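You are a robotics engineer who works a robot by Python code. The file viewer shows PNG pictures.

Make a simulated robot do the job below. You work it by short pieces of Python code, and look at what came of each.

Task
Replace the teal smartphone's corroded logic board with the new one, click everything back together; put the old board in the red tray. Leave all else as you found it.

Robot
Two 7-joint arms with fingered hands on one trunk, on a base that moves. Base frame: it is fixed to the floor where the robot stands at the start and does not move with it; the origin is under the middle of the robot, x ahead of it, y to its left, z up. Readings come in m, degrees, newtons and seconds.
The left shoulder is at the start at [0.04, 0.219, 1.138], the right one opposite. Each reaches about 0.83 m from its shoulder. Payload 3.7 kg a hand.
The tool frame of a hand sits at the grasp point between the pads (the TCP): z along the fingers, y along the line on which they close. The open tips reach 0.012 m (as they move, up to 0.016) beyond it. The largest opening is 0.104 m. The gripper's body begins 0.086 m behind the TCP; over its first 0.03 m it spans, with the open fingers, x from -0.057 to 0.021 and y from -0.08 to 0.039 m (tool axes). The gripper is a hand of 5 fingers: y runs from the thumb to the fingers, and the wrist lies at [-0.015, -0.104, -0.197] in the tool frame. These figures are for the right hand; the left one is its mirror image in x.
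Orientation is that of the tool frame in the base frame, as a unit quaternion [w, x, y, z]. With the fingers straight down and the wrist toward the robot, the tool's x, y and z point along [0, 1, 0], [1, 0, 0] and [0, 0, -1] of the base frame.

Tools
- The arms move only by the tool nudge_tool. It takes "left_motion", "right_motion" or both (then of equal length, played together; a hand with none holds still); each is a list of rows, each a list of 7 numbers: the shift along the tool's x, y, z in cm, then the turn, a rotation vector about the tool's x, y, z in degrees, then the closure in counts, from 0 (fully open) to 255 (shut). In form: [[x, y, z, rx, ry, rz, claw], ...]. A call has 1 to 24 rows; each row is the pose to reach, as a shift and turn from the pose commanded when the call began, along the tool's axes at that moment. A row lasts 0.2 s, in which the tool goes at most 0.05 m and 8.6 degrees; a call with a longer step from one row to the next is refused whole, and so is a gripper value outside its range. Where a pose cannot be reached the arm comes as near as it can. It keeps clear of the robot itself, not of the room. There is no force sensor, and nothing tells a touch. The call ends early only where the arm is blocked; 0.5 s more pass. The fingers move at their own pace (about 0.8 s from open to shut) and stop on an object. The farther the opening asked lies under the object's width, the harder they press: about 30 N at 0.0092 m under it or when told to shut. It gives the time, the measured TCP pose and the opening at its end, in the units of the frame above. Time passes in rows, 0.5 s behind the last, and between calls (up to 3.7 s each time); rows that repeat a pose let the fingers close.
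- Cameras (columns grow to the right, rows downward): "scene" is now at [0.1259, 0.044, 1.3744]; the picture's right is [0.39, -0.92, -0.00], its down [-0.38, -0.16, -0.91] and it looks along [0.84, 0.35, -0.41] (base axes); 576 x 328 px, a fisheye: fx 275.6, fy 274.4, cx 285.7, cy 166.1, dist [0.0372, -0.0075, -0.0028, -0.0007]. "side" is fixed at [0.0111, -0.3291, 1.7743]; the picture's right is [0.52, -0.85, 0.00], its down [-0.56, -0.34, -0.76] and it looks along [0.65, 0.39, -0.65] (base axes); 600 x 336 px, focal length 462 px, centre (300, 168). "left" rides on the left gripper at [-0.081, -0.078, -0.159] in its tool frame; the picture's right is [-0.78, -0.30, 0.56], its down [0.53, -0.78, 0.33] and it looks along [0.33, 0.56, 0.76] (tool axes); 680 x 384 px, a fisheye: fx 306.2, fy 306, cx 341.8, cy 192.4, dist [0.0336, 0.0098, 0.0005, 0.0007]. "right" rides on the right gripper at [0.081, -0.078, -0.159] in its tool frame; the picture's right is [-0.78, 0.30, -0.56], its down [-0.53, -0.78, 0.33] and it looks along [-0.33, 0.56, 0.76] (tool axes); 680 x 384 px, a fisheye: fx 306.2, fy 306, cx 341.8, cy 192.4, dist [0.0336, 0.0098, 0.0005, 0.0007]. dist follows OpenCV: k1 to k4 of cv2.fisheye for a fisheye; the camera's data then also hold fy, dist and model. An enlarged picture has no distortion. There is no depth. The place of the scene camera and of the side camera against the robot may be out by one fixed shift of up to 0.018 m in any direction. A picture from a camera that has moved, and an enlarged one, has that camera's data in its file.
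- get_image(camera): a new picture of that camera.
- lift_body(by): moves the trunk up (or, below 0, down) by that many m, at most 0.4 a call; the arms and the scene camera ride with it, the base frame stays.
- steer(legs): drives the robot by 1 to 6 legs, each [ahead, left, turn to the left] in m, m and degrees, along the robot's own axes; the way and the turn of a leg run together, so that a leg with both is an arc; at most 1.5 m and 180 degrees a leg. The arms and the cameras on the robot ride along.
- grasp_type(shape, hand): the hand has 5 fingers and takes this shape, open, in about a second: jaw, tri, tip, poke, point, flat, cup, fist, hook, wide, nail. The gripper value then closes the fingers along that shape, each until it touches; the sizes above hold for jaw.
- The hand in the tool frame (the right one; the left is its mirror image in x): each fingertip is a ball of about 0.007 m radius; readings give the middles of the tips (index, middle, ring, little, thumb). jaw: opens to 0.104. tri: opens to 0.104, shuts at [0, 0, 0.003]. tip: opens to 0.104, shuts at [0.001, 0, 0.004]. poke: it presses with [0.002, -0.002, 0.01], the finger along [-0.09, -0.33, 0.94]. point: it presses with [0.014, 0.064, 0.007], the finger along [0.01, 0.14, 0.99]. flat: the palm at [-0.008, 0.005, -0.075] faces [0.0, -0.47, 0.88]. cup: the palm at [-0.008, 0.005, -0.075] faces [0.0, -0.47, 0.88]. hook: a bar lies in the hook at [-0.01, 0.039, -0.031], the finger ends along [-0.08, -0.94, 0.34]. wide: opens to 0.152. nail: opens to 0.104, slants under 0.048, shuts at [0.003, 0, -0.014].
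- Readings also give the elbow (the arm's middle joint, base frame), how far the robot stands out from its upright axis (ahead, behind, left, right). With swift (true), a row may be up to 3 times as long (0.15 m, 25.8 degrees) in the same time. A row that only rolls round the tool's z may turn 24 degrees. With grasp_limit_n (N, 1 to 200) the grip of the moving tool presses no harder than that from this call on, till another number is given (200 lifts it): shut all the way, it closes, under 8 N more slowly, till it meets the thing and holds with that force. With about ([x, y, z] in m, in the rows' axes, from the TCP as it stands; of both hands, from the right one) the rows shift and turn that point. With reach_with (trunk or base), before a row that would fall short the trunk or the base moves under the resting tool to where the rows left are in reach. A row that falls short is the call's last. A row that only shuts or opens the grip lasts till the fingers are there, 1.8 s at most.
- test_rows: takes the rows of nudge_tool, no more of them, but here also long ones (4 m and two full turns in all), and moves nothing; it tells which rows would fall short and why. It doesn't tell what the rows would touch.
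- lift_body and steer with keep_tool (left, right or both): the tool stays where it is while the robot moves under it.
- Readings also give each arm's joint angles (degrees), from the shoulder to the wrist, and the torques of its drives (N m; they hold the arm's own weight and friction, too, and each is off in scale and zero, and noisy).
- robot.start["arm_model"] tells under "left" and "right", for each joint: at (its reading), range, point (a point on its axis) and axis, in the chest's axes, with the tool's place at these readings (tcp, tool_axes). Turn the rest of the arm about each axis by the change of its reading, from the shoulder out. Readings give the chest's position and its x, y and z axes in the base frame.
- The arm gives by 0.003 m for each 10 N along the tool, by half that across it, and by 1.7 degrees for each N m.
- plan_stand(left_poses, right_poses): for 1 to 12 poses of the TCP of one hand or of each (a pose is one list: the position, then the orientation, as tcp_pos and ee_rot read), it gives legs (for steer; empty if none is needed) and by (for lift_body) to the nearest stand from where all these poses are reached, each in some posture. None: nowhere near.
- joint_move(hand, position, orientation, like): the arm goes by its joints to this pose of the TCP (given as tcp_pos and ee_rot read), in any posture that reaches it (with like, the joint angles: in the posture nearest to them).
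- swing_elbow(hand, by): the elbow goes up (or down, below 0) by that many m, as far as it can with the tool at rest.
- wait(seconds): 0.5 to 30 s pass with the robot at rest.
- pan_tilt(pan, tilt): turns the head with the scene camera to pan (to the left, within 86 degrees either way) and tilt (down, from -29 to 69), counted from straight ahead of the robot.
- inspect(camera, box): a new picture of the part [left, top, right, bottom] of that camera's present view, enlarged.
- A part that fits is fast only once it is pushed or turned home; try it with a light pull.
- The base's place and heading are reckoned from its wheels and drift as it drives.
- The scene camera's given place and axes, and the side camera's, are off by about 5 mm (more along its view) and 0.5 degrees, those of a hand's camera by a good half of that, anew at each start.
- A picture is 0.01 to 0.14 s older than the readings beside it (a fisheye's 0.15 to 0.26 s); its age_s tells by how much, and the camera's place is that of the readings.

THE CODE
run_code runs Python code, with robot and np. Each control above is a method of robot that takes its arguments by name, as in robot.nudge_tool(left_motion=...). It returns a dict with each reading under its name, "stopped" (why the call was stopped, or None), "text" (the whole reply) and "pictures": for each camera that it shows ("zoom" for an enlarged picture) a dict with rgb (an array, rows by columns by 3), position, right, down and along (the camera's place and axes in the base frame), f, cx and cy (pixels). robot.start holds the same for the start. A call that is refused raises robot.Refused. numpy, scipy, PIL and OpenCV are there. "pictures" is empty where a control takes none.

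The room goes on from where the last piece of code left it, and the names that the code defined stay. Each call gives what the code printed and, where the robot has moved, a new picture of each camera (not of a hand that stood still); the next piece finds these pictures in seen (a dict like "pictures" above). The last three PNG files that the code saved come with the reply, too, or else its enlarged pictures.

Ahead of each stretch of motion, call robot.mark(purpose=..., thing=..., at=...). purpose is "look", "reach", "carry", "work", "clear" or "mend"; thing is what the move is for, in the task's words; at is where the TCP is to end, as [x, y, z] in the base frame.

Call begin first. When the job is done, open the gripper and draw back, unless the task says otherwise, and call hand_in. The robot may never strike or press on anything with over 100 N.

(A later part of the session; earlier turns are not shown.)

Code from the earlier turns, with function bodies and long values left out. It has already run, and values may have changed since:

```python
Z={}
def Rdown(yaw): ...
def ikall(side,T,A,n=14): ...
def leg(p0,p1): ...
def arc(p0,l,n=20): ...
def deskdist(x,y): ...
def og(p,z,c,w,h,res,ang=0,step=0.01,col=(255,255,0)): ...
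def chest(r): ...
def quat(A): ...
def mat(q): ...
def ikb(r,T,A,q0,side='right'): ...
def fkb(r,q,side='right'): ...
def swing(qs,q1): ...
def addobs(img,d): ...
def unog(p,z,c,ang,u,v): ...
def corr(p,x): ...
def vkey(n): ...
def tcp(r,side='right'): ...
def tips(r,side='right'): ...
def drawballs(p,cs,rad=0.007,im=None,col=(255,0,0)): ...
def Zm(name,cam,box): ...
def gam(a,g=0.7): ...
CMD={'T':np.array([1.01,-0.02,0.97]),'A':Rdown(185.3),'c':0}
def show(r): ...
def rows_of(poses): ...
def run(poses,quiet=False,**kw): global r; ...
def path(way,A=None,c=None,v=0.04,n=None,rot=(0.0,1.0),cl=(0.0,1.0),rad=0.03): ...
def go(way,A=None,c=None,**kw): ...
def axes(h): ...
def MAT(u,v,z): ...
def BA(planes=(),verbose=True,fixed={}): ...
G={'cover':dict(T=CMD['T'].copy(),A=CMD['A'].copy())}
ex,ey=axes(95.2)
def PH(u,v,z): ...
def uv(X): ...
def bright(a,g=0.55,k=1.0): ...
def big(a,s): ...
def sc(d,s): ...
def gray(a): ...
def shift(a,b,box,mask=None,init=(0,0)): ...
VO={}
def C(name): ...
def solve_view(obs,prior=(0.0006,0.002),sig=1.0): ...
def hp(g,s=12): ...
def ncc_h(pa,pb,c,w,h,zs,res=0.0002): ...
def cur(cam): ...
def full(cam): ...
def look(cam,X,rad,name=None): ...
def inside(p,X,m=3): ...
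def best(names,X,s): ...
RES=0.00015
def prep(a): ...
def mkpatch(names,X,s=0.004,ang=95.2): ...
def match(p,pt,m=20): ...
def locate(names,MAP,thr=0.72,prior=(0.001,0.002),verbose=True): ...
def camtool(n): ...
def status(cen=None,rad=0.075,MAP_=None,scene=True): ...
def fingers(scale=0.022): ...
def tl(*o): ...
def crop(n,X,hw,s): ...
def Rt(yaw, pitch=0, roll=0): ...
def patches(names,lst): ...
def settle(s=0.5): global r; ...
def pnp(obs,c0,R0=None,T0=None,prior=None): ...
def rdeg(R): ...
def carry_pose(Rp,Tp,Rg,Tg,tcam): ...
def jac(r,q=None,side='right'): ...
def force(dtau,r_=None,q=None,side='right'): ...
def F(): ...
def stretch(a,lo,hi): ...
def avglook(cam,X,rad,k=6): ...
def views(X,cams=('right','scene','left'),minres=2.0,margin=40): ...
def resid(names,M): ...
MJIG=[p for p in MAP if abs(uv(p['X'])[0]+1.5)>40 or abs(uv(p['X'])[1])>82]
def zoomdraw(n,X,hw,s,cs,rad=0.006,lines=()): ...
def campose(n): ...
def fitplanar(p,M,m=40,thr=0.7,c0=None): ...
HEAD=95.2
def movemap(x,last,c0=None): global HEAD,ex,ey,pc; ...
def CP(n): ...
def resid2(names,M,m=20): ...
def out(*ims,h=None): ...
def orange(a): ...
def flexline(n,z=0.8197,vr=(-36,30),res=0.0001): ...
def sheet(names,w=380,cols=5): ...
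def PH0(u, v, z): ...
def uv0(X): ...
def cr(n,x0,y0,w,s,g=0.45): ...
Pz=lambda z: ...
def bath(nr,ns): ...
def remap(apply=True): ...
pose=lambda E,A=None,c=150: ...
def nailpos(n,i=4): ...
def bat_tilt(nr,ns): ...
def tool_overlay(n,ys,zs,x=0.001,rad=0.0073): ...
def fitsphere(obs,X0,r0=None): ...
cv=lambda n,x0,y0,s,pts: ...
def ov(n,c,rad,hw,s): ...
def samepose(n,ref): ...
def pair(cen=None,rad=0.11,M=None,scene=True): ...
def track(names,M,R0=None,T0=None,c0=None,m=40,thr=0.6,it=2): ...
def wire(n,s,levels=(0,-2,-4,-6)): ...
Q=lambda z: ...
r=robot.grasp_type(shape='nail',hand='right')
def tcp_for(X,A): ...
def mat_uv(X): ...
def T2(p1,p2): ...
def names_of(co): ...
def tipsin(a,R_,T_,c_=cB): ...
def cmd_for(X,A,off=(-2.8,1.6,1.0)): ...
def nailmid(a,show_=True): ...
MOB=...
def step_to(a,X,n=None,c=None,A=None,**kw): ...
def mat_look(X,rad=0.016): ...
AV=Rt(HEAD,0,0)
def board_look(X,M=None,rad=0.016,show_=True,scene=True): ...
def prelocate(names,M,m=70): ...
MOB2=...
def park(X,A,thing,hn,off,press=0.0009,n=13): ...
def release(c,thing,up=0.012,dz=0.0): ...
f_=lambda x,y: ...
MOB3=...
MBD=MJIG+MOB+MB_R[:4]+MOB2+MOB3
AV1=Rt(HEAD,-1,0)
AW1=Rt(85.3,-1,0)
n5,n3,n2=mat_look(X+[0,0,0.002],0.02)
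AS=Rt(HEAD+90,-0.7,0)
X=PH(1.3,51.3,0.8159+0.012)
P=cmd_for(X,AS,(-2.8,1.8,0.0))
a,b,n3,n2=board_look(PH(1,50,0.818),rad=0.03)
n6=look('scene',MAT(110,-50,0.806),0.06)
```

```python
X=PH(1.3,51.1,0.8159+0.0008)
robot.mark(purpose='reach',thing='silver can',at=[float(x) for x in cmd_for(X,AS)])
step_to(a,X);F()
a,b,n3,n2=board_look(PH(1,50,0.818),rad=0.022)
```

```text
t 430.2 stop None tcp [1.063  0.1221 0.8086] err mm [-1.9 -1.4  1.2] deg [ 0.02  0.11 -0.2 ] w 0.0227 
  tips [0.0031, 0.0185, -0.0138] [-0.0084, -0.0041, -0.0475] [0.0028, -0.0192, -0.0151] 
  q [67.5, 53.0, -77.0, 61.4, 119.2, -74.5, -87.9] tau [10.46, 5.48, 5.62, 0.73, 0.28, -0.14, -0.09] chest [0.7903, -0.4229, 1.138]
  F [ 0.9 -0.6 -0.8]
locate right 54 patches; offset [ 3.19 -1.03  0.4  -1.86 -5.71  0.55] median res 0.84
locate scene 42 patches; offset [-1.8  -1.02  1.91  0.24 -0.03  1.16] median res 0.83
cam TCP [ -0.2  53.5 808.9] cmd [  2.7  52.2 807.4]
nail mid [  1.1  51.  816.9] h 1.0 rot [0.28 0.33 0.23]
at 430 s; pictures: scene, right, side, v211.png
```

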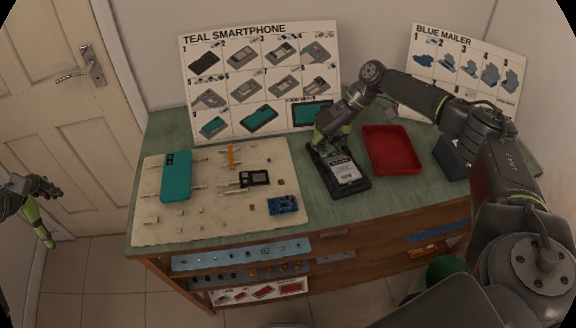

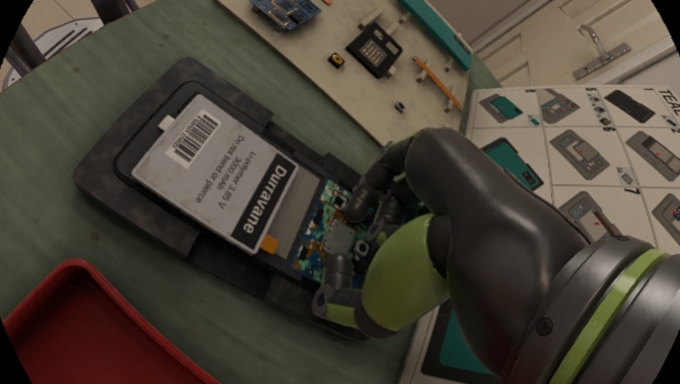

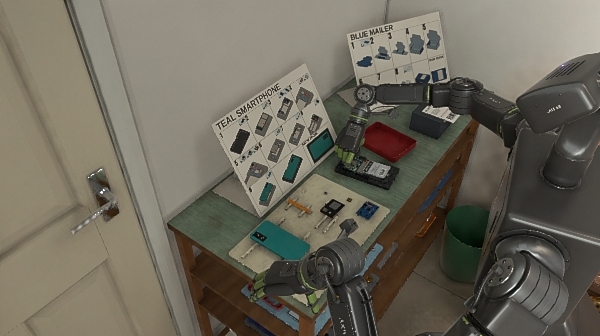

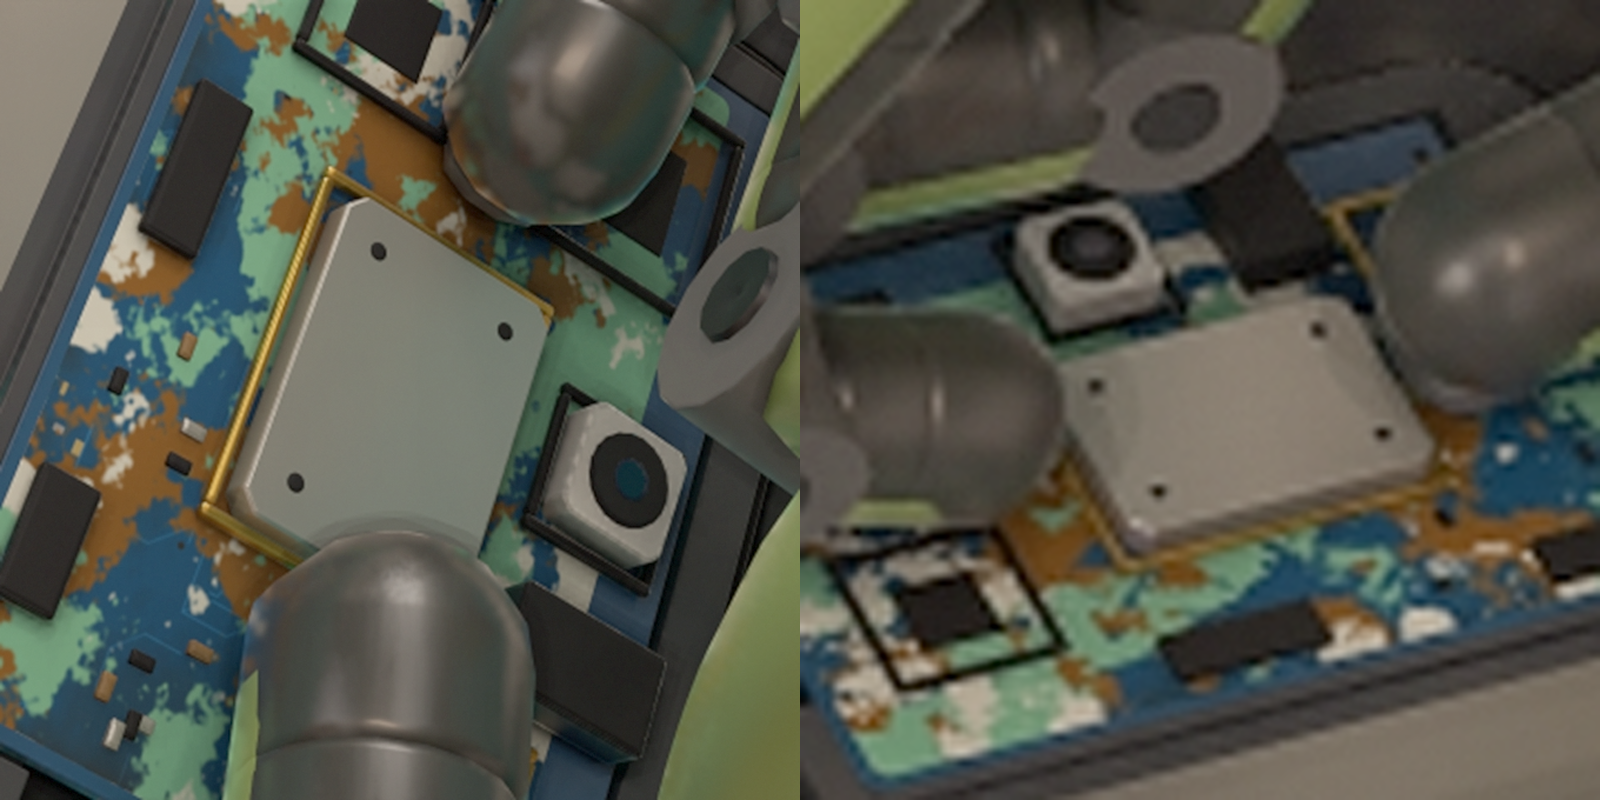

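```python
P=CMD['T']+[0,0,-0.0003]
robot.mark(purpose='reach',thing='silver can',at=[float(x) for x in P])
run([(P,AS,198),(P,AS,221)],grasp_limit_n=3);F()
G['ag']=dict(T=CMD['T'].copy(),A=AS.copy(),cam=camtool(a),img=(n3,n2))
if 0.017<r['right_gripper_width']<0.0207:
    P=P+[0,0,0.011]
    robot.mark(purpose='work',thing='silver can',at=[float(x) for x in P])
    go([P],n=7);F()
a,b,n3,n2=board_look(PH(1,50,0.824),rad=0.022)
```

```text
t 431.1 stop None tcp [1.0638 0.1218 0.8069] err mm [-1.1 -1.7 -0.2] deg [-0.22  0.02 -0.2 ] w 0.02 
  tips [0.0031, 0.0177, -0.014] [-0.0077, -0.0041, -0.051] [0.0017, -0.0166, -0.0159] 
  q [67.4, 53.1, -77.0, 61.4, 119.2, -74.5, -87.9] tau [11.2, 4.81, 5.69, 1.81, 0.59, -0.24, -0.02] chest [0.7905, -0.4227, 1.1379]
  F [-0.4 -1.2 -0. ]
t 432.9 stop None tcp [1.0645 0.1227 0.8181] err mm [-0.4 -0.8  0. ] deg [-0.06  0.03 -0.2 ] w 0.0179 
  tips [0.0031, 0.0147, -0.0145] [-0.0077, -0.0042, -0.053] [0.002, -0.0171, -0.0155] 
  q [68.3, 53.5, -76.6, 62.2, 118.9, -75.4, -86.9] tau [12.02, 4.86, 6.41, 1.19, 0.6, -0.1, -0.07] chest [0.7905, -0.4227, 1.1379]
  F [ 0.4 -0.4  1.5]
locate right 52 patches; offset [ 2.01 -0.2   2.    1.47 -0.76  0.48] median res 0.77
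locate scene 51 patches; offset [-1.   -0.71  2.8   0.73 -1.02  2.34] median res 0.87
cam TCP [ -0.5  54.1 817.3] cmd [  2.7  52.2 818.1]
nail mid [  0.8  51.6 825.3] h 9.4 rot [0.13 0.22 0.14]
at 433 s; pictures: scene, right, side, v212.png
```

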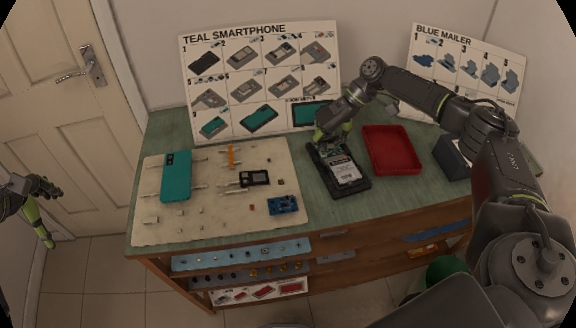

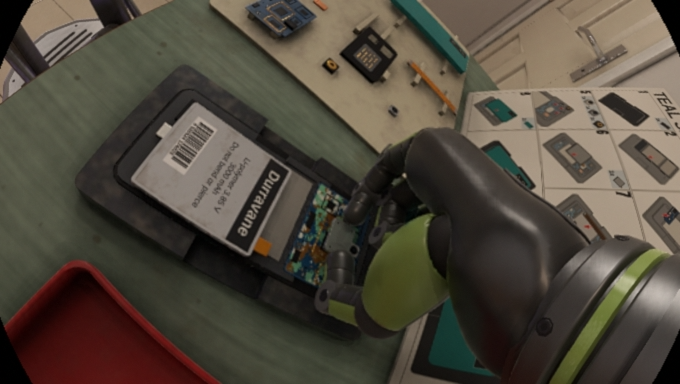

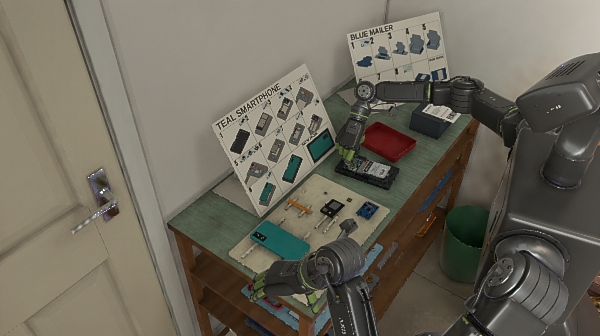

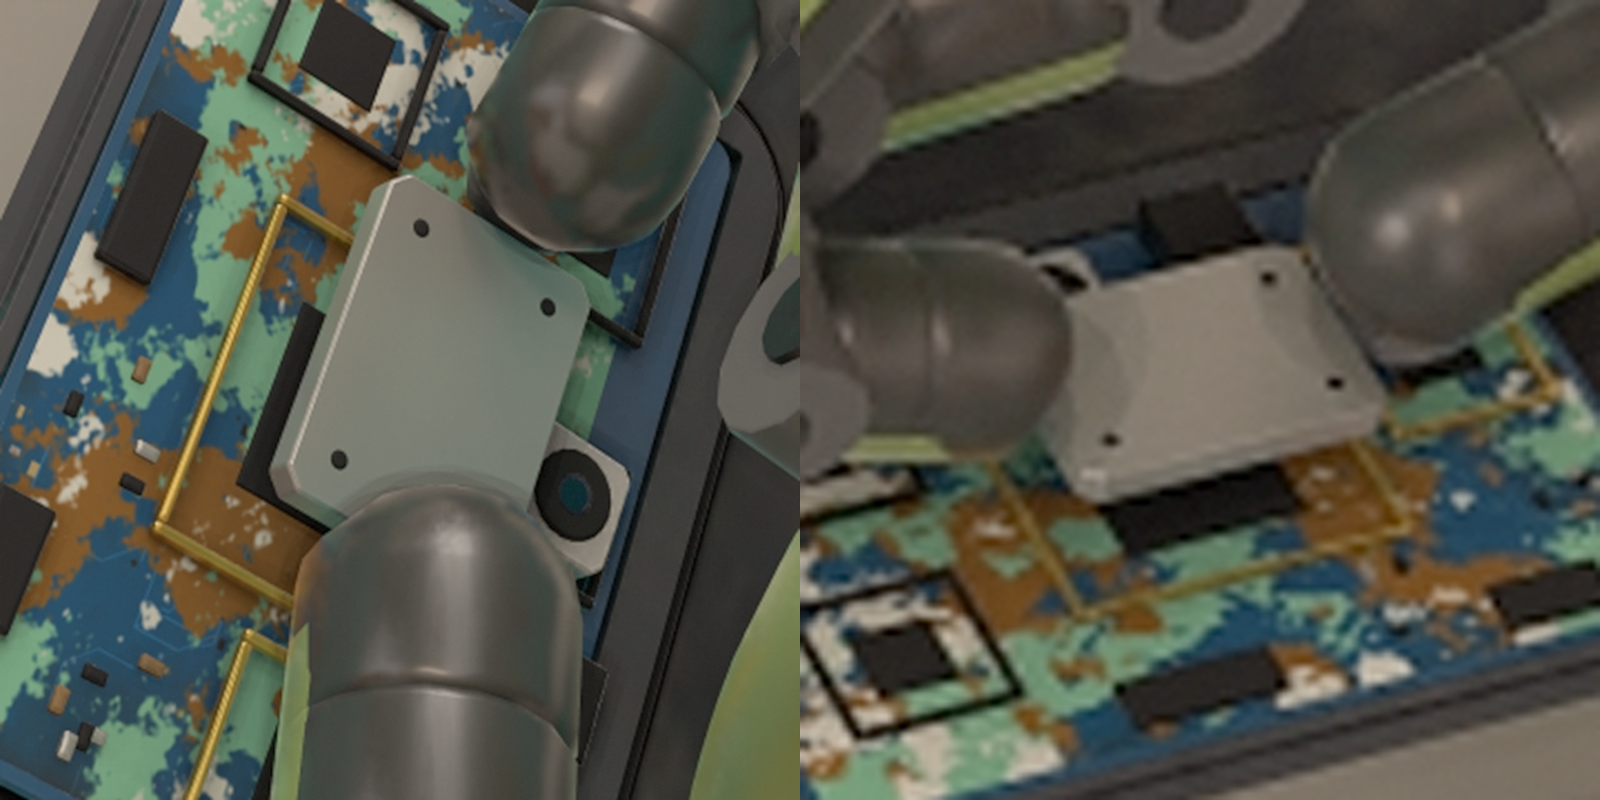

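```python
G['ag2']=dict(T=CMD['T'].copy(),A=AS.copy(),cam=camtool(a),img=(n3,n2))
X=MAT(147,88,0.8045);AU1=Rt(175.3,-0.7,0)
park(X,AU1,'silver can',0.0005,(-2.8,1.8,0.3),n=11,press=0.0008)
n5,n3,n2=mat_look(X+[0,0,0.002],0.022)
```

```text
t 435.9 stop None tcp [0.9075 0.1613 0.7992] err mm [-2.9 -0.3  3.3] deg [-0.18  0.28  0.08] w 0.0187 
  tips [0.0024, 0.0167, -0.013] [-0.0077, -0.0042, -0.053] [0.0019, -0.0157, -0.0145] 
  q [69.8, 36.9, -80.4, 61.4, 112.3, -60.7, -66.8] tau [11.41, 2.18, 5.21, 1.37, 0.09, 0.21, -0.1] chest [0.7903, -0.423, 1.1376]
  F [-0.7  1.4 -3.2]
at 436 s; pictures: scene, right, side, v213.png
```

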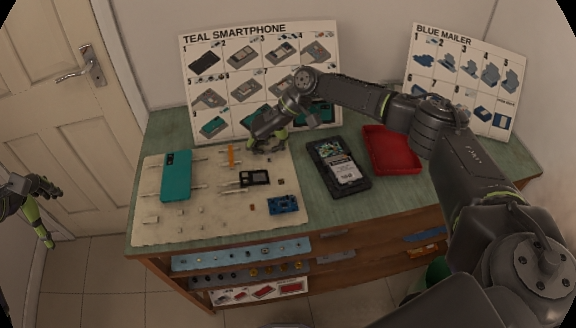

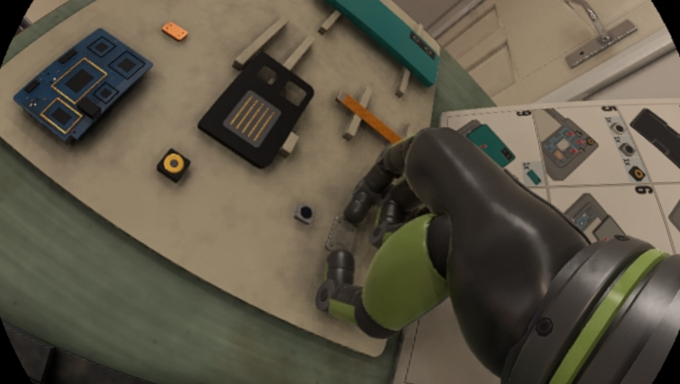

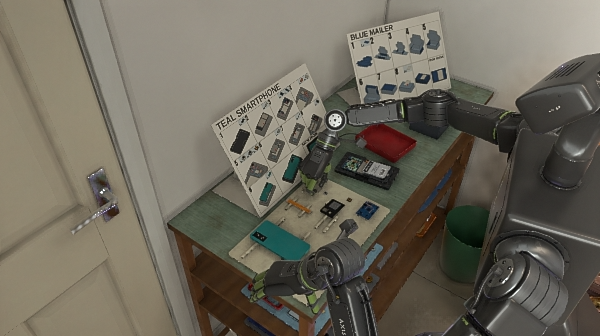

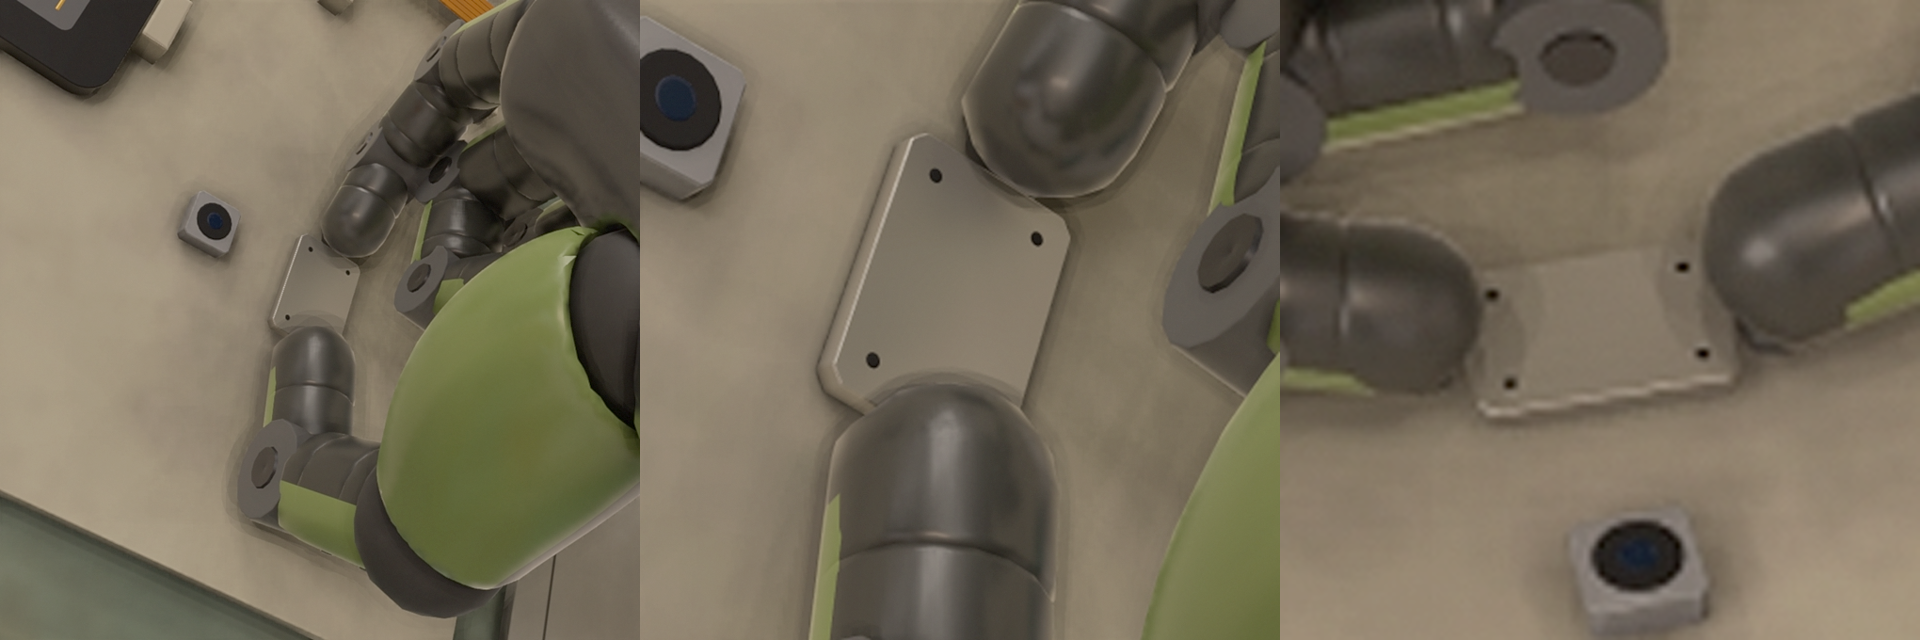

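```python
G['ag_rest']=dict(T=CMD['T'].copy(),A=AU1.copy(),img=(n5,n3))
release(196,'silver can',dz=0.001)
X=PH(-0.6,66.7,0.8159+0.012);P=cmd_for(X,AV,(-2,2.8,0.0))
robot.mark(purpose='reach',thing='front camera',at=[float(x) for x in P])
go([CMD['T']+[0,0,0.025],P+[0,0,0.018],P],AV,232,n=18,rot=(0.0,0.93),rad=0.02);F()
a,b,n3,n2=board_look(PH(-1,62,0.818),rad=0.03)
```

```text
t 441.3 stop None tcp [1.0643 0.1358 0.8194] err mm [-1.1 -0.7 -0.5] deg [-0.35  0.22 -0.3 ] w 0.0099 
  tips [0.0027, 0.0114, -0.0122] [-0.0086, -0.0033, -0.0469] [0.0022, -0.0125, -0.015] 
  q [72.6, 65.7, -90.4, 101.4, 49.1, -50.0, 55.2] tau [9.48, 3.75, 7.27, 1.57, -0.58, 0.37, 0.01] chest [0.7907, -0.4229, 1.1387]
  F [ 0.8  8.2 -4.2]
locate right 44 patches; offset [ 1.67 -3.42  0.7   0.21 -1.75 -0.86] median res 0.76
locate scene 58 patches; offset [-1.07 -0.63  2.79  0.79 -0.93  2.1 ] median res 0.71
cam TCP [  1.9  68.7 819.8] cmd [  3.9  65.2 819.9]
nail mid [ -0.6  67.5 827.9] h 12.0 rot [0.44 0.35 0.24]
at 441 s; pictures: scene, right, side, v214.png
```

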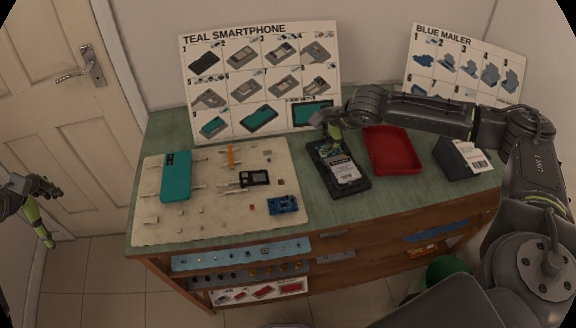

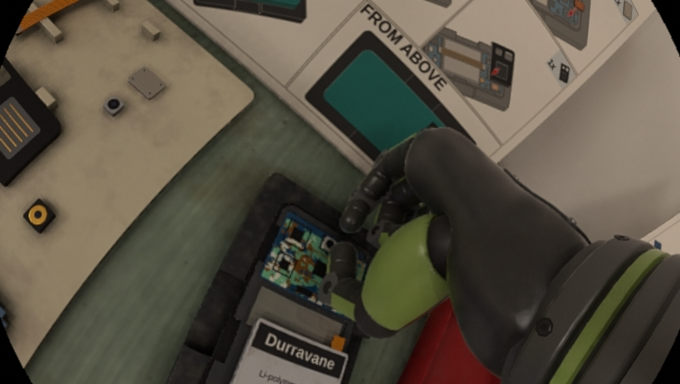

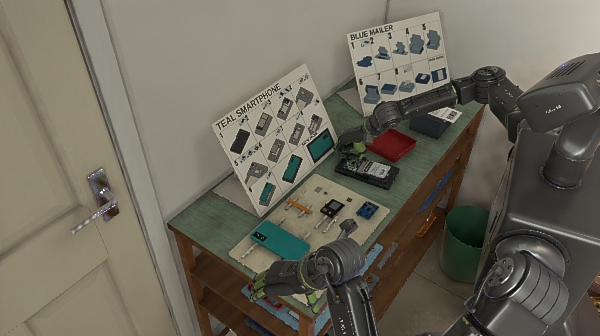

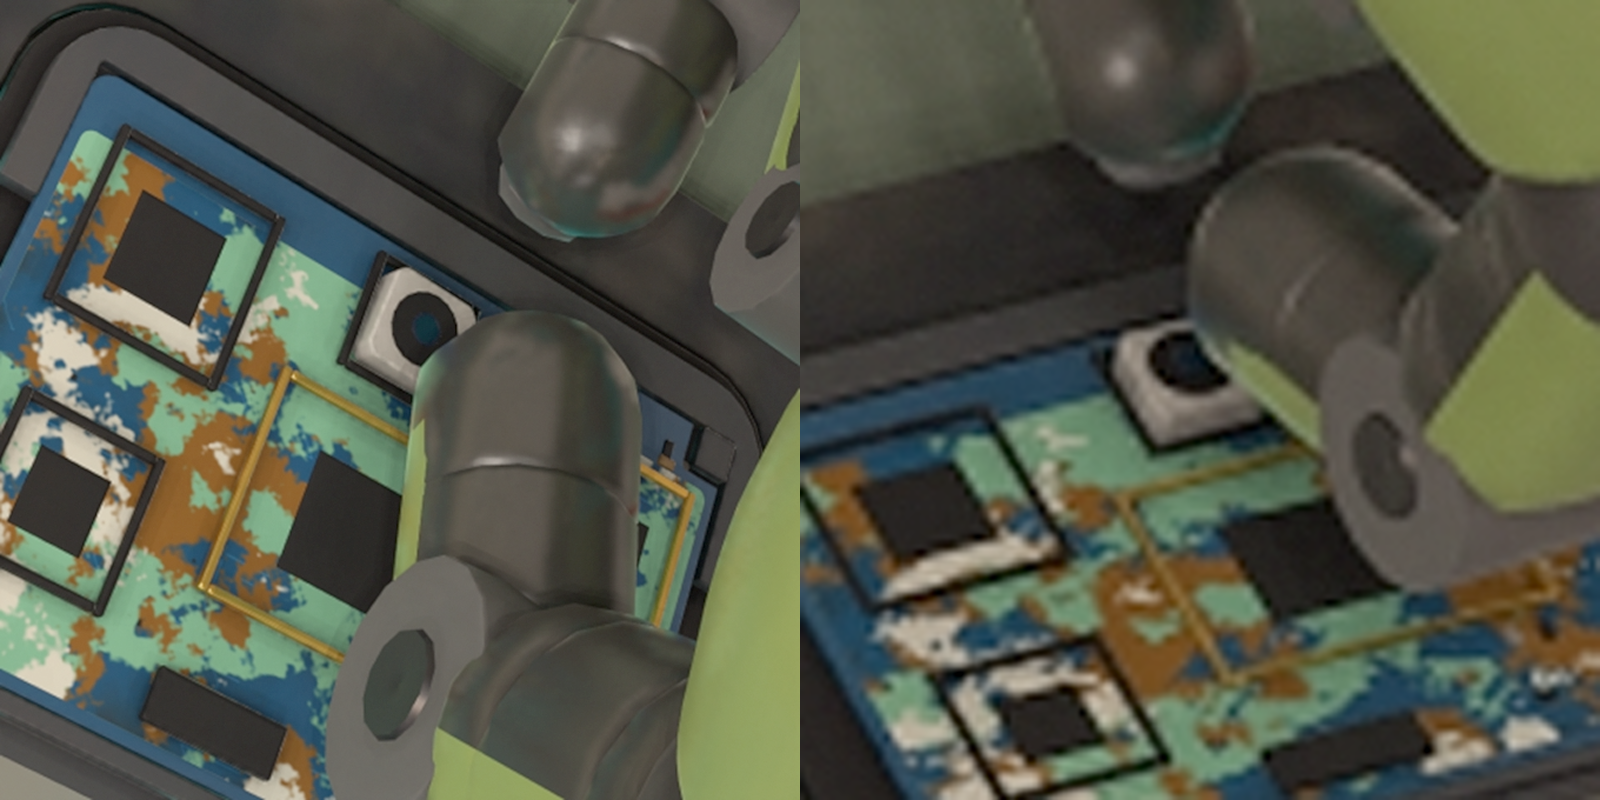

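```python
X=PH(-0.5,66.8,0.8159+0.0009)
robot.mark(purpose='reach',thing='front camera',at=[float(x) for x in cmd_for(X,AV)])
step_to(a,X);F()
a,b,n3,n2=board_look(PH(-1,66,0.818),rad=0.018)
```

```text
t 442.4 stop None tcp [1.0631 0.1353 0.8086] err mm [-2.4 -0.6 -0.2] deg [-0.35  0.22 -0.3 ] w 0.0092 
  tips [0.0027, 0.0114, -0.0122] [-0.0086, -0.0033, -0.0469] [0.0023, -0.0124, -0.0145] 
  q [71.3, 65.3, -90.6, 100.8, 47.7, -49.0, 56.3] tau [9.04, 4.09, 6.98, 1.8, -0.54, 0.42, 0.0] chest [0.7907, -0.423, 1.1387]
  F [ 0.4  8.7 -5.3]
locate right 41 patches; offset [ 1.88 -4.29  0.42 -1.18 -3.19  0.15] median res 0.99
locate scene 48 patches; offset [-1.48 -0.32  3.04  1.18 -0.39  1.08] median res 0.82
cam TCP [  1.3  67.2 810.6] cmd [  4.   64.5 808.8]
nail mid [ -1.1  66.  818.6] h 2.7 rot [0.43 0.41 0.32]
at 442 s; pictures: scene, right, side, v215.png
```

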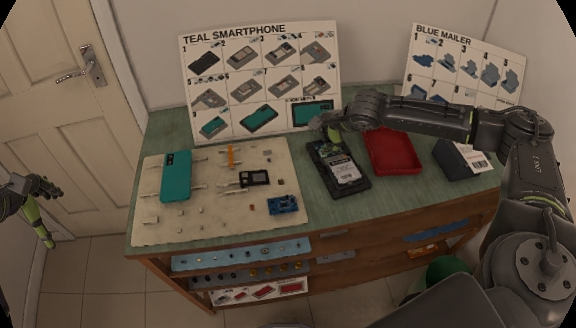

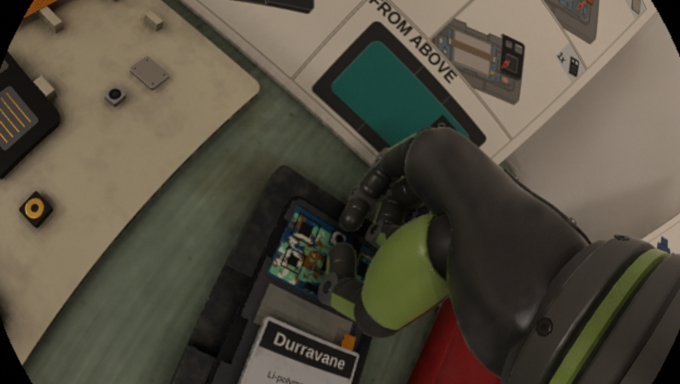

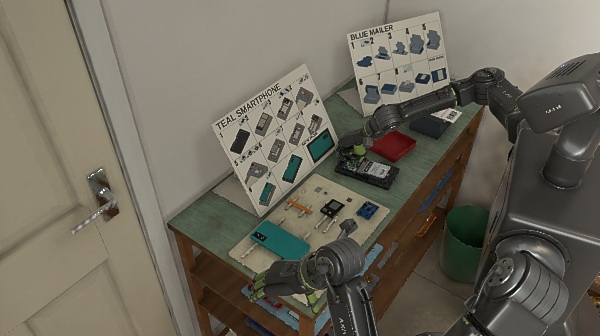

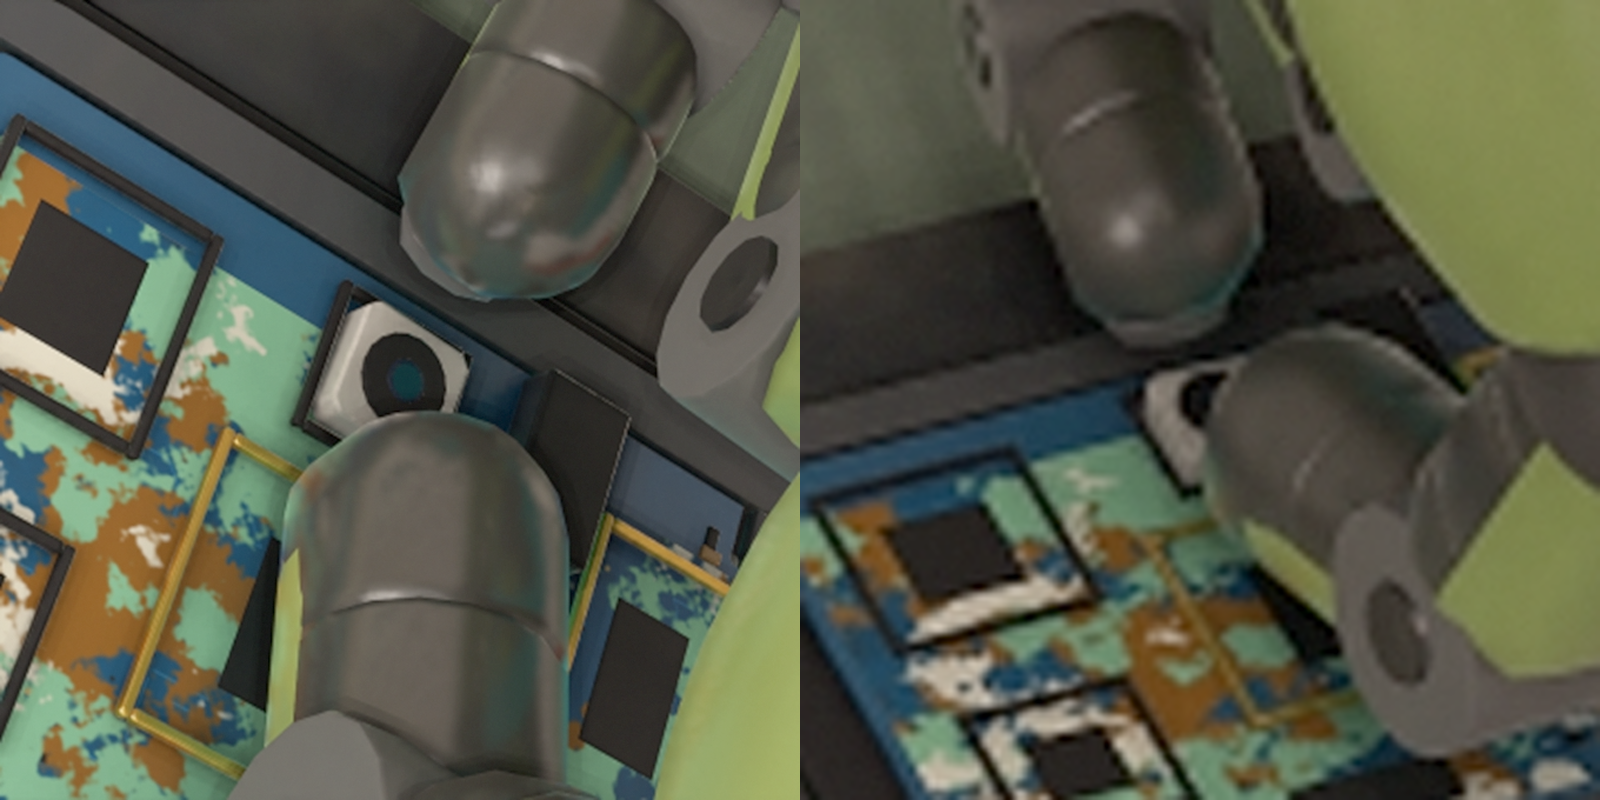

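```python
P=CMD['T']+ex*0.0004+ey*0.0005+[0,0,-0.0014]
robot.mark(purpose='reach',thing='front camera',at=[float(x) for x in P])
run([(P,AV,232),(P,AV,232),(P,AV,247)],grasp_limit_n=3);F()
G['front']=dict(T=CMD['T'].copy(),A=AV.copy(),img=(n3,n2))
if 0.0042<r['right_gripper_width']<0.0078:
    P=P+[0,0,0.012]
    robot.mark(purpose='work',thing='front camera',at=[float(x) for x in P])
    go([P],n=8);F()
a,b,n3,n2=board_look(PH(-1,66,0.824),rad=0.018)
```

```text
t 443.6 stop None tcp [1.0641 0.1351 0.8075] err mm [-1.8 -1.3  0.1] deg [-0.35  0.22 -0.3 ] w 0.0079 
  tips [0.0042, 0.0099, -0.0139] [-0.0086, -0.0039, -0.0519] [0.0016, -0.0114, -0.0158] 
  q [71.1, 65.1, -90.6, 100.5, 47.5, -48.8, 56.3] tau [9.04, 3.92, 6.53, 1.41, -0.42, 0.29, -0.05] chest [0.7907, -0.4231, 1.1387]
  F [ 0.6  8.1 -5.9]
locate right 39 patches; offset [ 2.29 -3.05  0.66  0.95 -3.81  2.78] median res 1.04
locate scene 49 patches; offset [-1.1  -0.54  3.1   0.86 -0.74  1.73] median res 1.02
cam TCP [  1.3  67.6 807. ] cmd [  4.4  65.  807.4]
nail mid [ -1.1  66.4 815. ] h -0.9 rot [0.32 0.56 0.4 ]
at 444 s; pictures: scene, side, v216.png
```

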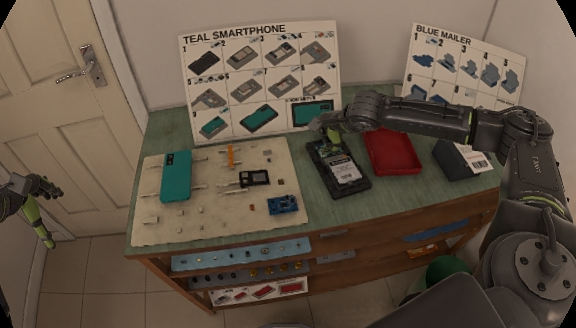

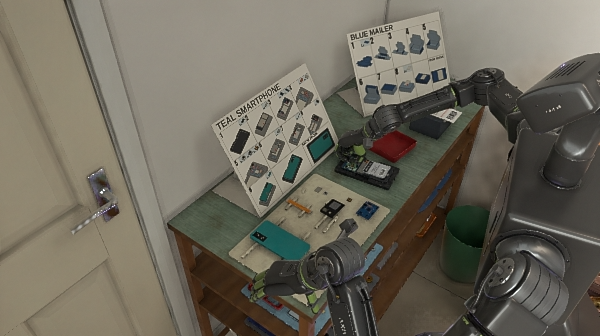

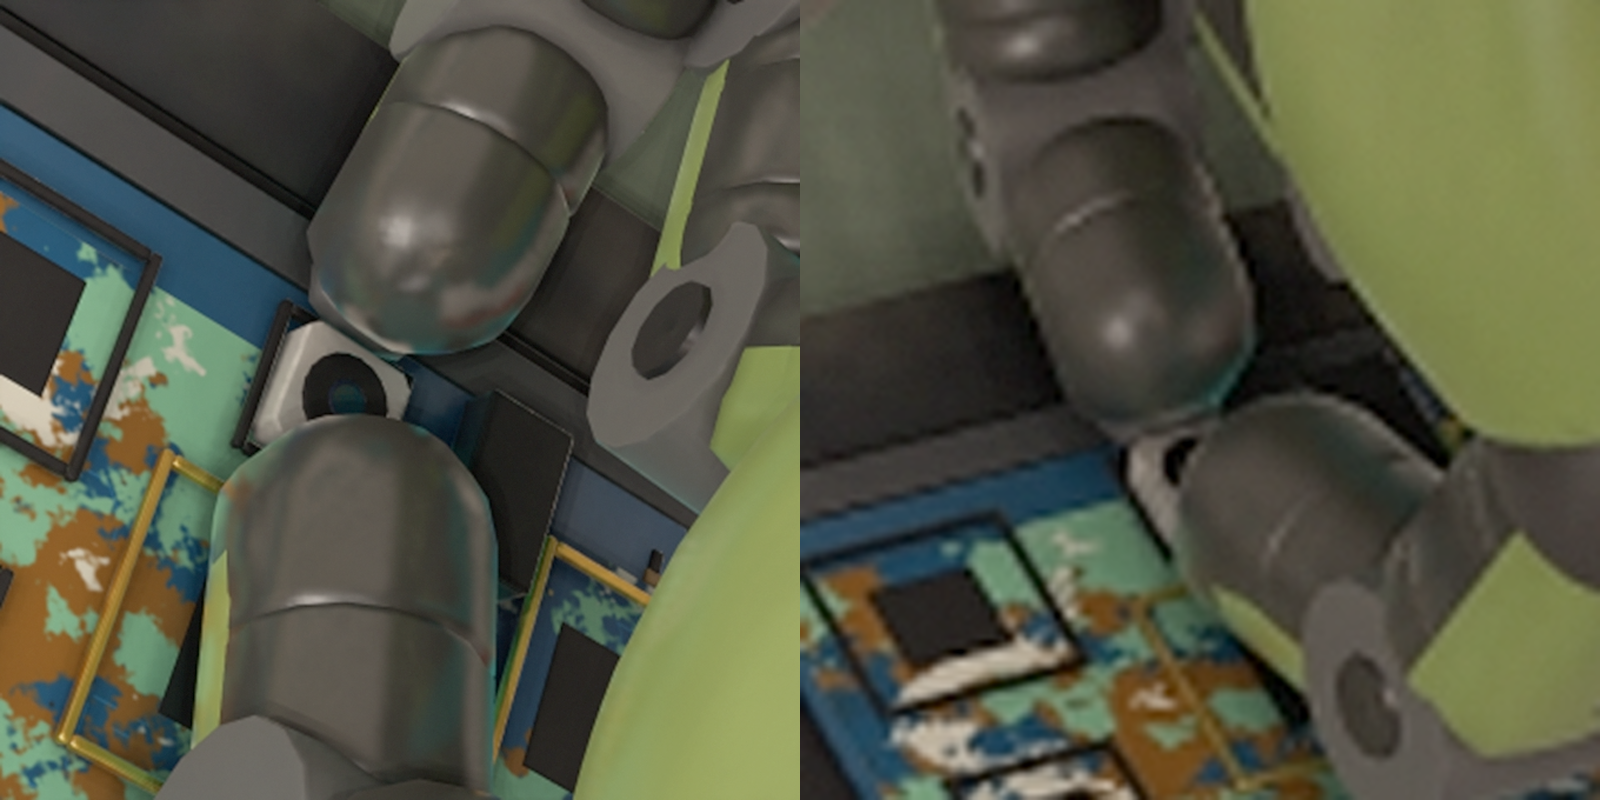

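```python
P0=CMD['T'].copy()
robot.mark(purpose='work',thing='front camera',at=[float(x) for x in P0+[0,0,0.012]])
run([(P0+[0,0,z_/1000],AV,247) for z_ in(0.8,1.5,2.1,2.7,3.3,4,5,6.5,9,11,12)]);F()
a,b,n3,n2=board_look(PH(-1,66,0.824),rad=0.018)
```

```text
t 446.0 stop None tcp [1.064  0.1366 0.819 ] err mm [-1.9  0.2 -0.4] deg [-0.35  0.22 -0.3 ] w 0.0036 
  tips [0.0043, 0.009, -0.0129] [-0.0086, -0.004, -0.0477] [0.0015, -0.0097, -0.0153] 
  q [72.2, 65.7, -89.9, 101.4, 49.0, -50.1, 55.2] tau [9.91, 4.14, 7.31, 1.55, -0.51, 0.34, -0.05] chest [0.7907, -0.423, 1.1387]
  F [ 1.   7.2 -3.2]
locate right 44 patches; offset [-0.57 -2.4   3.26  2.14  0.95  1.42] median res 1.20
locate scene 57 patches; offset [-0.15  0.04  3.33  1.77 -2.52  1.31] median res 0.92
cam TCP [  1.6  68.4 817.1] cmd [  4.4  65.  819.4]
nail mid [ -0.9  67.2 825.1] h 9.2 rot [0.18 0.28 0.26]
at 446 s; pictures: scene, right, side, v217.png
```

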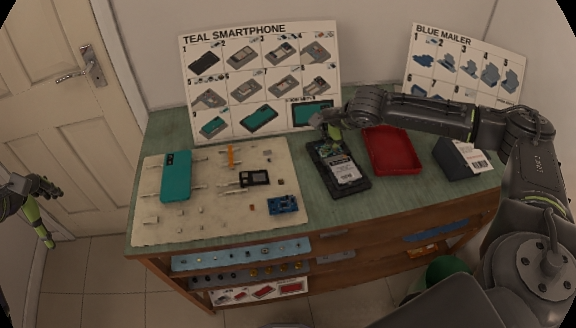

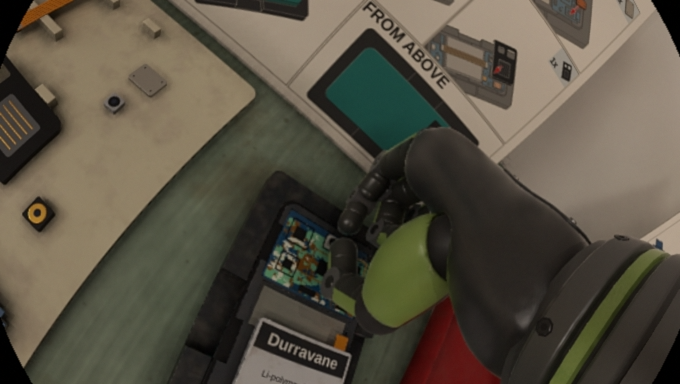

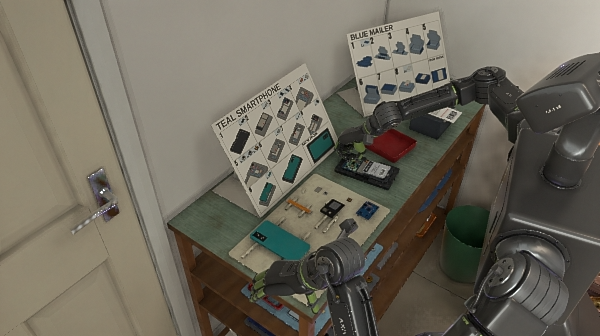

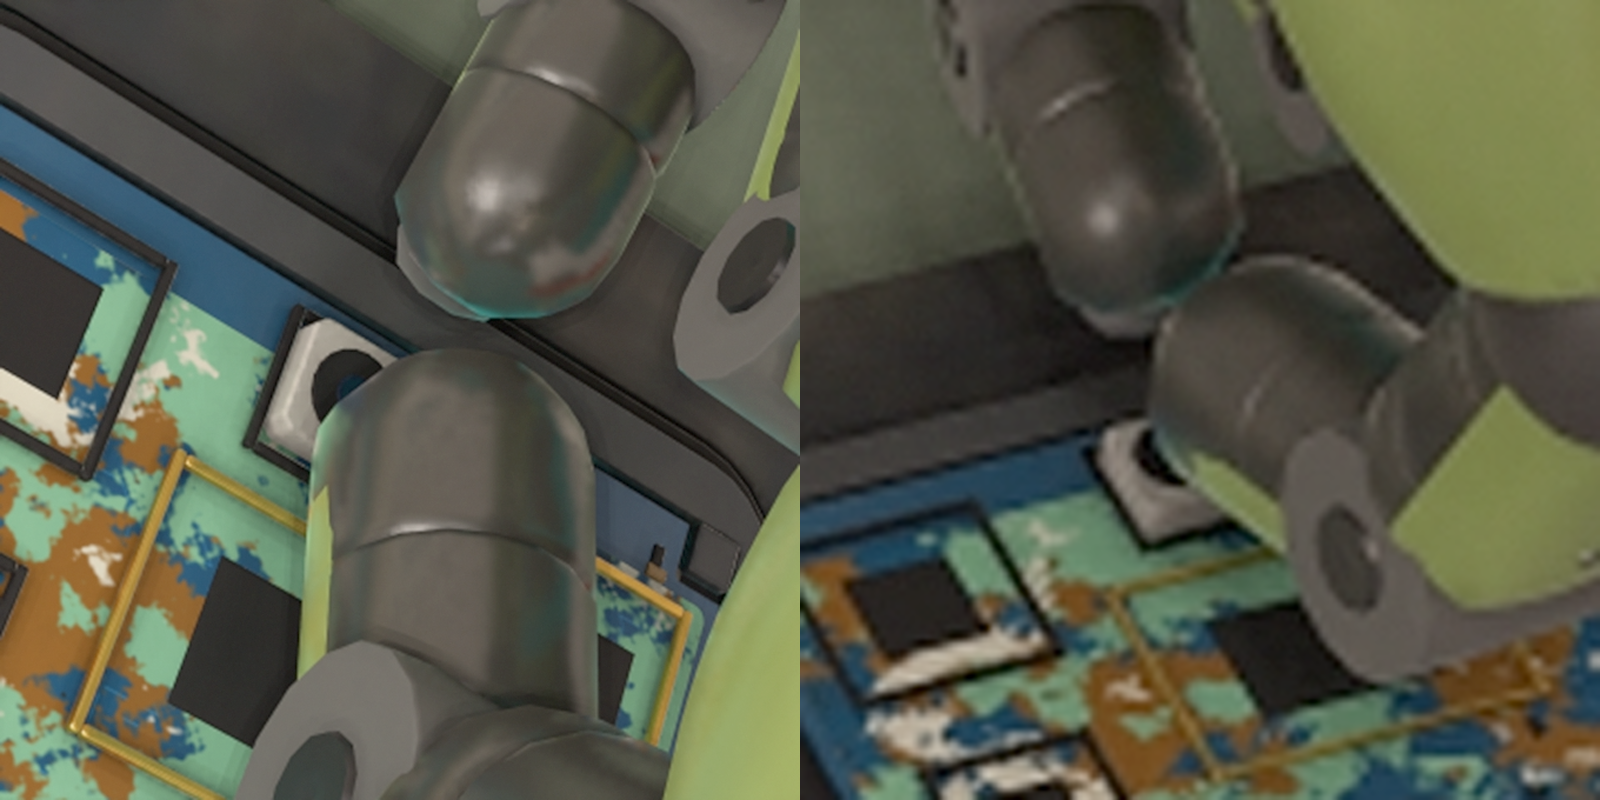

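```python
def loc_sets(a,n3,sets):
    for nm,M in sets:
        x=locate([a,n3],M,0.62,prior=(0.004,0.002),verbose=True);print('  ',nm,end=' ');nailmid(a)
n4=look('right',PH(-8,50,0.816),0.04)
loc_sets(a,n4,[('jig',MJIG),('MOB',MOB),('MOB2',MOB2),('MOB3',MOB3),('all',MBD)])
p=C(n4)
for nm,M in(('jig',MJIG),('MOB',MOB),('MOB2',MOB2),('MOB3',MOB3)):
    L=[]
    for pt in M:
        n=best([a,n4],pt['X'],pt['k']*RES*1.5+0.001)
        if n is None: continue
        mm=match(C(n),pt,14)
        if mm and mm[1]>0.62: L.append('(%d,%d):%.2f,%.2f'%(*uv(pt['X'])[:2],(mm[0]-pt['X'])@ex*1000,(mm[0]-pt['X'])@ey*1000))
    print(nm,' '.join(L))
out(gam(Z[n4]['rgb']))
```

```text
locate right 15 patches; offset [-0.44 -2.71  2.71 -0.26  0.95  0.86] median res 0.56
   jig nail mid [ -0.9  66.8 825.6] h 9.7 rot [0.3  0.22 0.32]
locate right 9 patches; offset [-0.61 -3.17  2.44  0.32 -0.13 -0.26] median res 0.24
   MOB nail mid [ -1.5  67.  825.8] h 9.9 rot [0.33 0.24 0.23]
locate right 11 patches; offset [-0.38 -3.07  3.18 -0.76  1.18  2.48] median res 0.59
   MOB2 nail mid [ -0.8  67.3 825.4] h 9.5 rot [0.28 0.25 0.41]
locate right 8 patches; offset [-0.5  -2.97  2.87  0.34 -0.35 -0.33] median res 0.15
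   MOB3 nail mid [ -1.2  67.1 825.4] h 9.5 rot [0.33 0.25 0.22]
locate right 44 patches; offset [-0.74 -2.65  3.67  0.55  1.31  1.55] median res 1.21
   all nail mid [ -0.8  67.3 824.7] h 8.8 rot [0.24 0.24 0.33]
jig (-44,86):-0.21,0.11 (-36,86):-0.12,0.10 (-28,86):-0.13,-0.08 (-20,86):-0.90,-0.31 (-46,-44):0.19,0.75 (-46,-36):-0.18,0.67 (-46,-28):-0.12,0.67 (-46,29):-0.29,0.32 (-46,37):-0.22,0.45 (-46,45):-0.03,0.28 (-46,53):-0.01,0.33 (-46,61):0.11,-0.15 (-46,69):-0.05,0.09 (-46,77):0.00,-0.13 (-51,91):-0.09,0.24
MOB (-30,50):-0.27,0.55 (-23,32):0.27,0.11 (-15,33):0.22,0.07 (-14,39):0.47,-0.00 (-22,52):0.35,-0.10 (-5,38):0.12,0.04 (4,33):0.13,0.06 (4,38):0.91,1.53 (11,33):0.06,0.01
MOB2 (-30,56):-0.47,-0.61 (-26,51):-0.11,-0.27 (-29,45):-0.13,-0.19 (-29,37):-0.11,-0.21 (-24,38):-0.10,-0.19 (-27,33):-0.11,-0.10 (-31,66):-0.29,-0.35 (-34,72):-0.27,-0.00 (-35,61):-0.05,0.22 (-35,36):-0.02,0.14 (-5,74):-0.77,0.09
MOB3 (-12,63):0.16,-0.05 (-14,47):0.02,-0.01 (-14,55):0.15,-0.01 (-20,66):0.17,-0.09 (-26,58):0.16,-0.01 (26,70):0.01,-0.16 (29,71):-0.14,-0.13 (-22,42):0.12,0.05
at 446 s; pictures: v218.png
```

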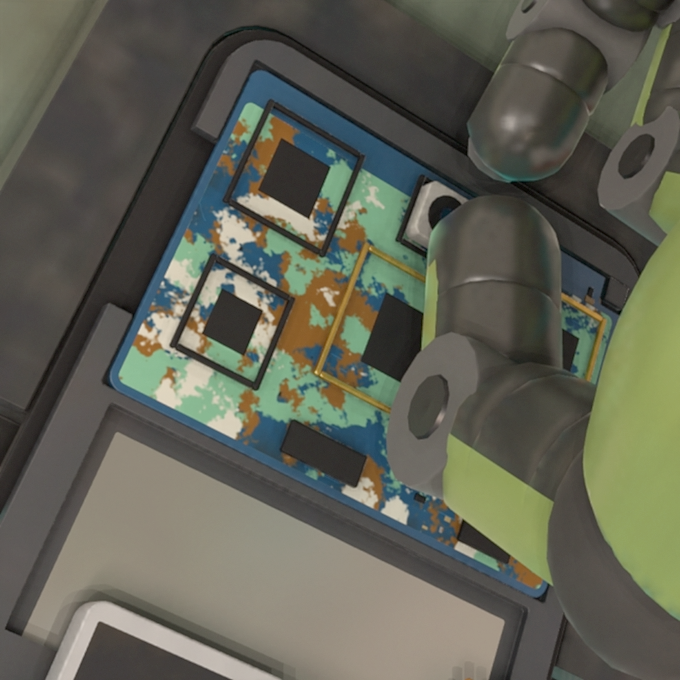

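```python
SETS=[MJIG,MOB,MOB2,MOB3]
def locate_multi(names,sets,thr=0.62):
    key=vkey(names[0]);prelocate(names,sum(sets,[]));x0=VO.get(key,np.zeros(6)).copy();xs=[];hs=[]
    for M in sets:
        VO[key]=x0.copy()
        n_=sum(1 for pt in M if (lambda n:n is not None and (lambda mm:mm is not None and mm[1]>thr)(match(C(n),pt,24)))(best(names,pt['X'],pt['k']*RES*1.5+0.001)))
        if n_<6: continue
        x=locate(names,M,thr,prior=(0.004,0.002),verbose=False)
        if x is not None: xs.append(x/1000);hs.append((n_,round(float(nailmid(names[0],False)[2]*1000-815.9),1)))
    if xs: VO[key]=np.mean(xs,0)
    print('sets (n,h)',hs)
def board_look(X,rad=0.016,show_=True):
    a=look('right',PH(0,30,0.82),0.10);n3=look('right',PH(-2,50,0.816),0.042);locate_multi([a,n3],SETS)
    b=look('scene',PH(0,30,0.82),0.085);n2=look('scene',X,0.03);locate([b,n2],MJIG,0.6,verbose=False)
    t,A=camtool(a);print('cam TCP',uv(t),'cmd',uv(CMD['T']));nailmid(a)
    n4=look('right',X,rad)
    if show_: out(gam(Z[n4]['rgb']),big(gam(Z[n2]['rgb'])[208:368,208:368],5),h=800)
    return a,b,n4,n2
P=PH(4.6,64.8,0.8087);P1=np.r_[P[:2],CMD['T'][2]]
robot.mark(purpose='mend',thing='front camera',at=[float(x) for x in P])
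run([(P1,AV,233)]+[(P1+(P-P1)*s_,AV,233) for s_ in(0.25,0.65,0.9,1)]);F()
a,b,n3,n2=board_look(PH(-1,66,0.818),rad=0.018)
```

```text
t 447.5 stop None tcp [1.0655 0.1349 0.8084] err mm [-0.6 -1.3 -0.3] deg [-0.35  0.22 -0.3 ] w 0.0086 
  tips [0.0028, 0.0127, -0.0133] [-0.0088, -0.0023, -0.0469] [0.0015, -0.0132, -0.0157] 
  q [70.9, 65.4, -90.1, 100.7, 47.7, -48.9, 55.9] tau [9.11, 3.52, 6.85, 1.28, -0.55, 0.41, -0.01] chest [0.7907, -0.423, 1.1387]
  F [ 0.5  9.4 -6.2]
sets (n,h) [(17, 2.1), (8, 3.0), (11, 1.9), (7, 2.1)]
cam TCP [  2.3  67.3 810.2] cmd [  4.6  64.8 808.7]
nail mid [ -0.2  66.1 818.2] h 2.3 rot [0.35 0.23 0.34]
at 447 s; pictures: scene, right, side, v219.png
```

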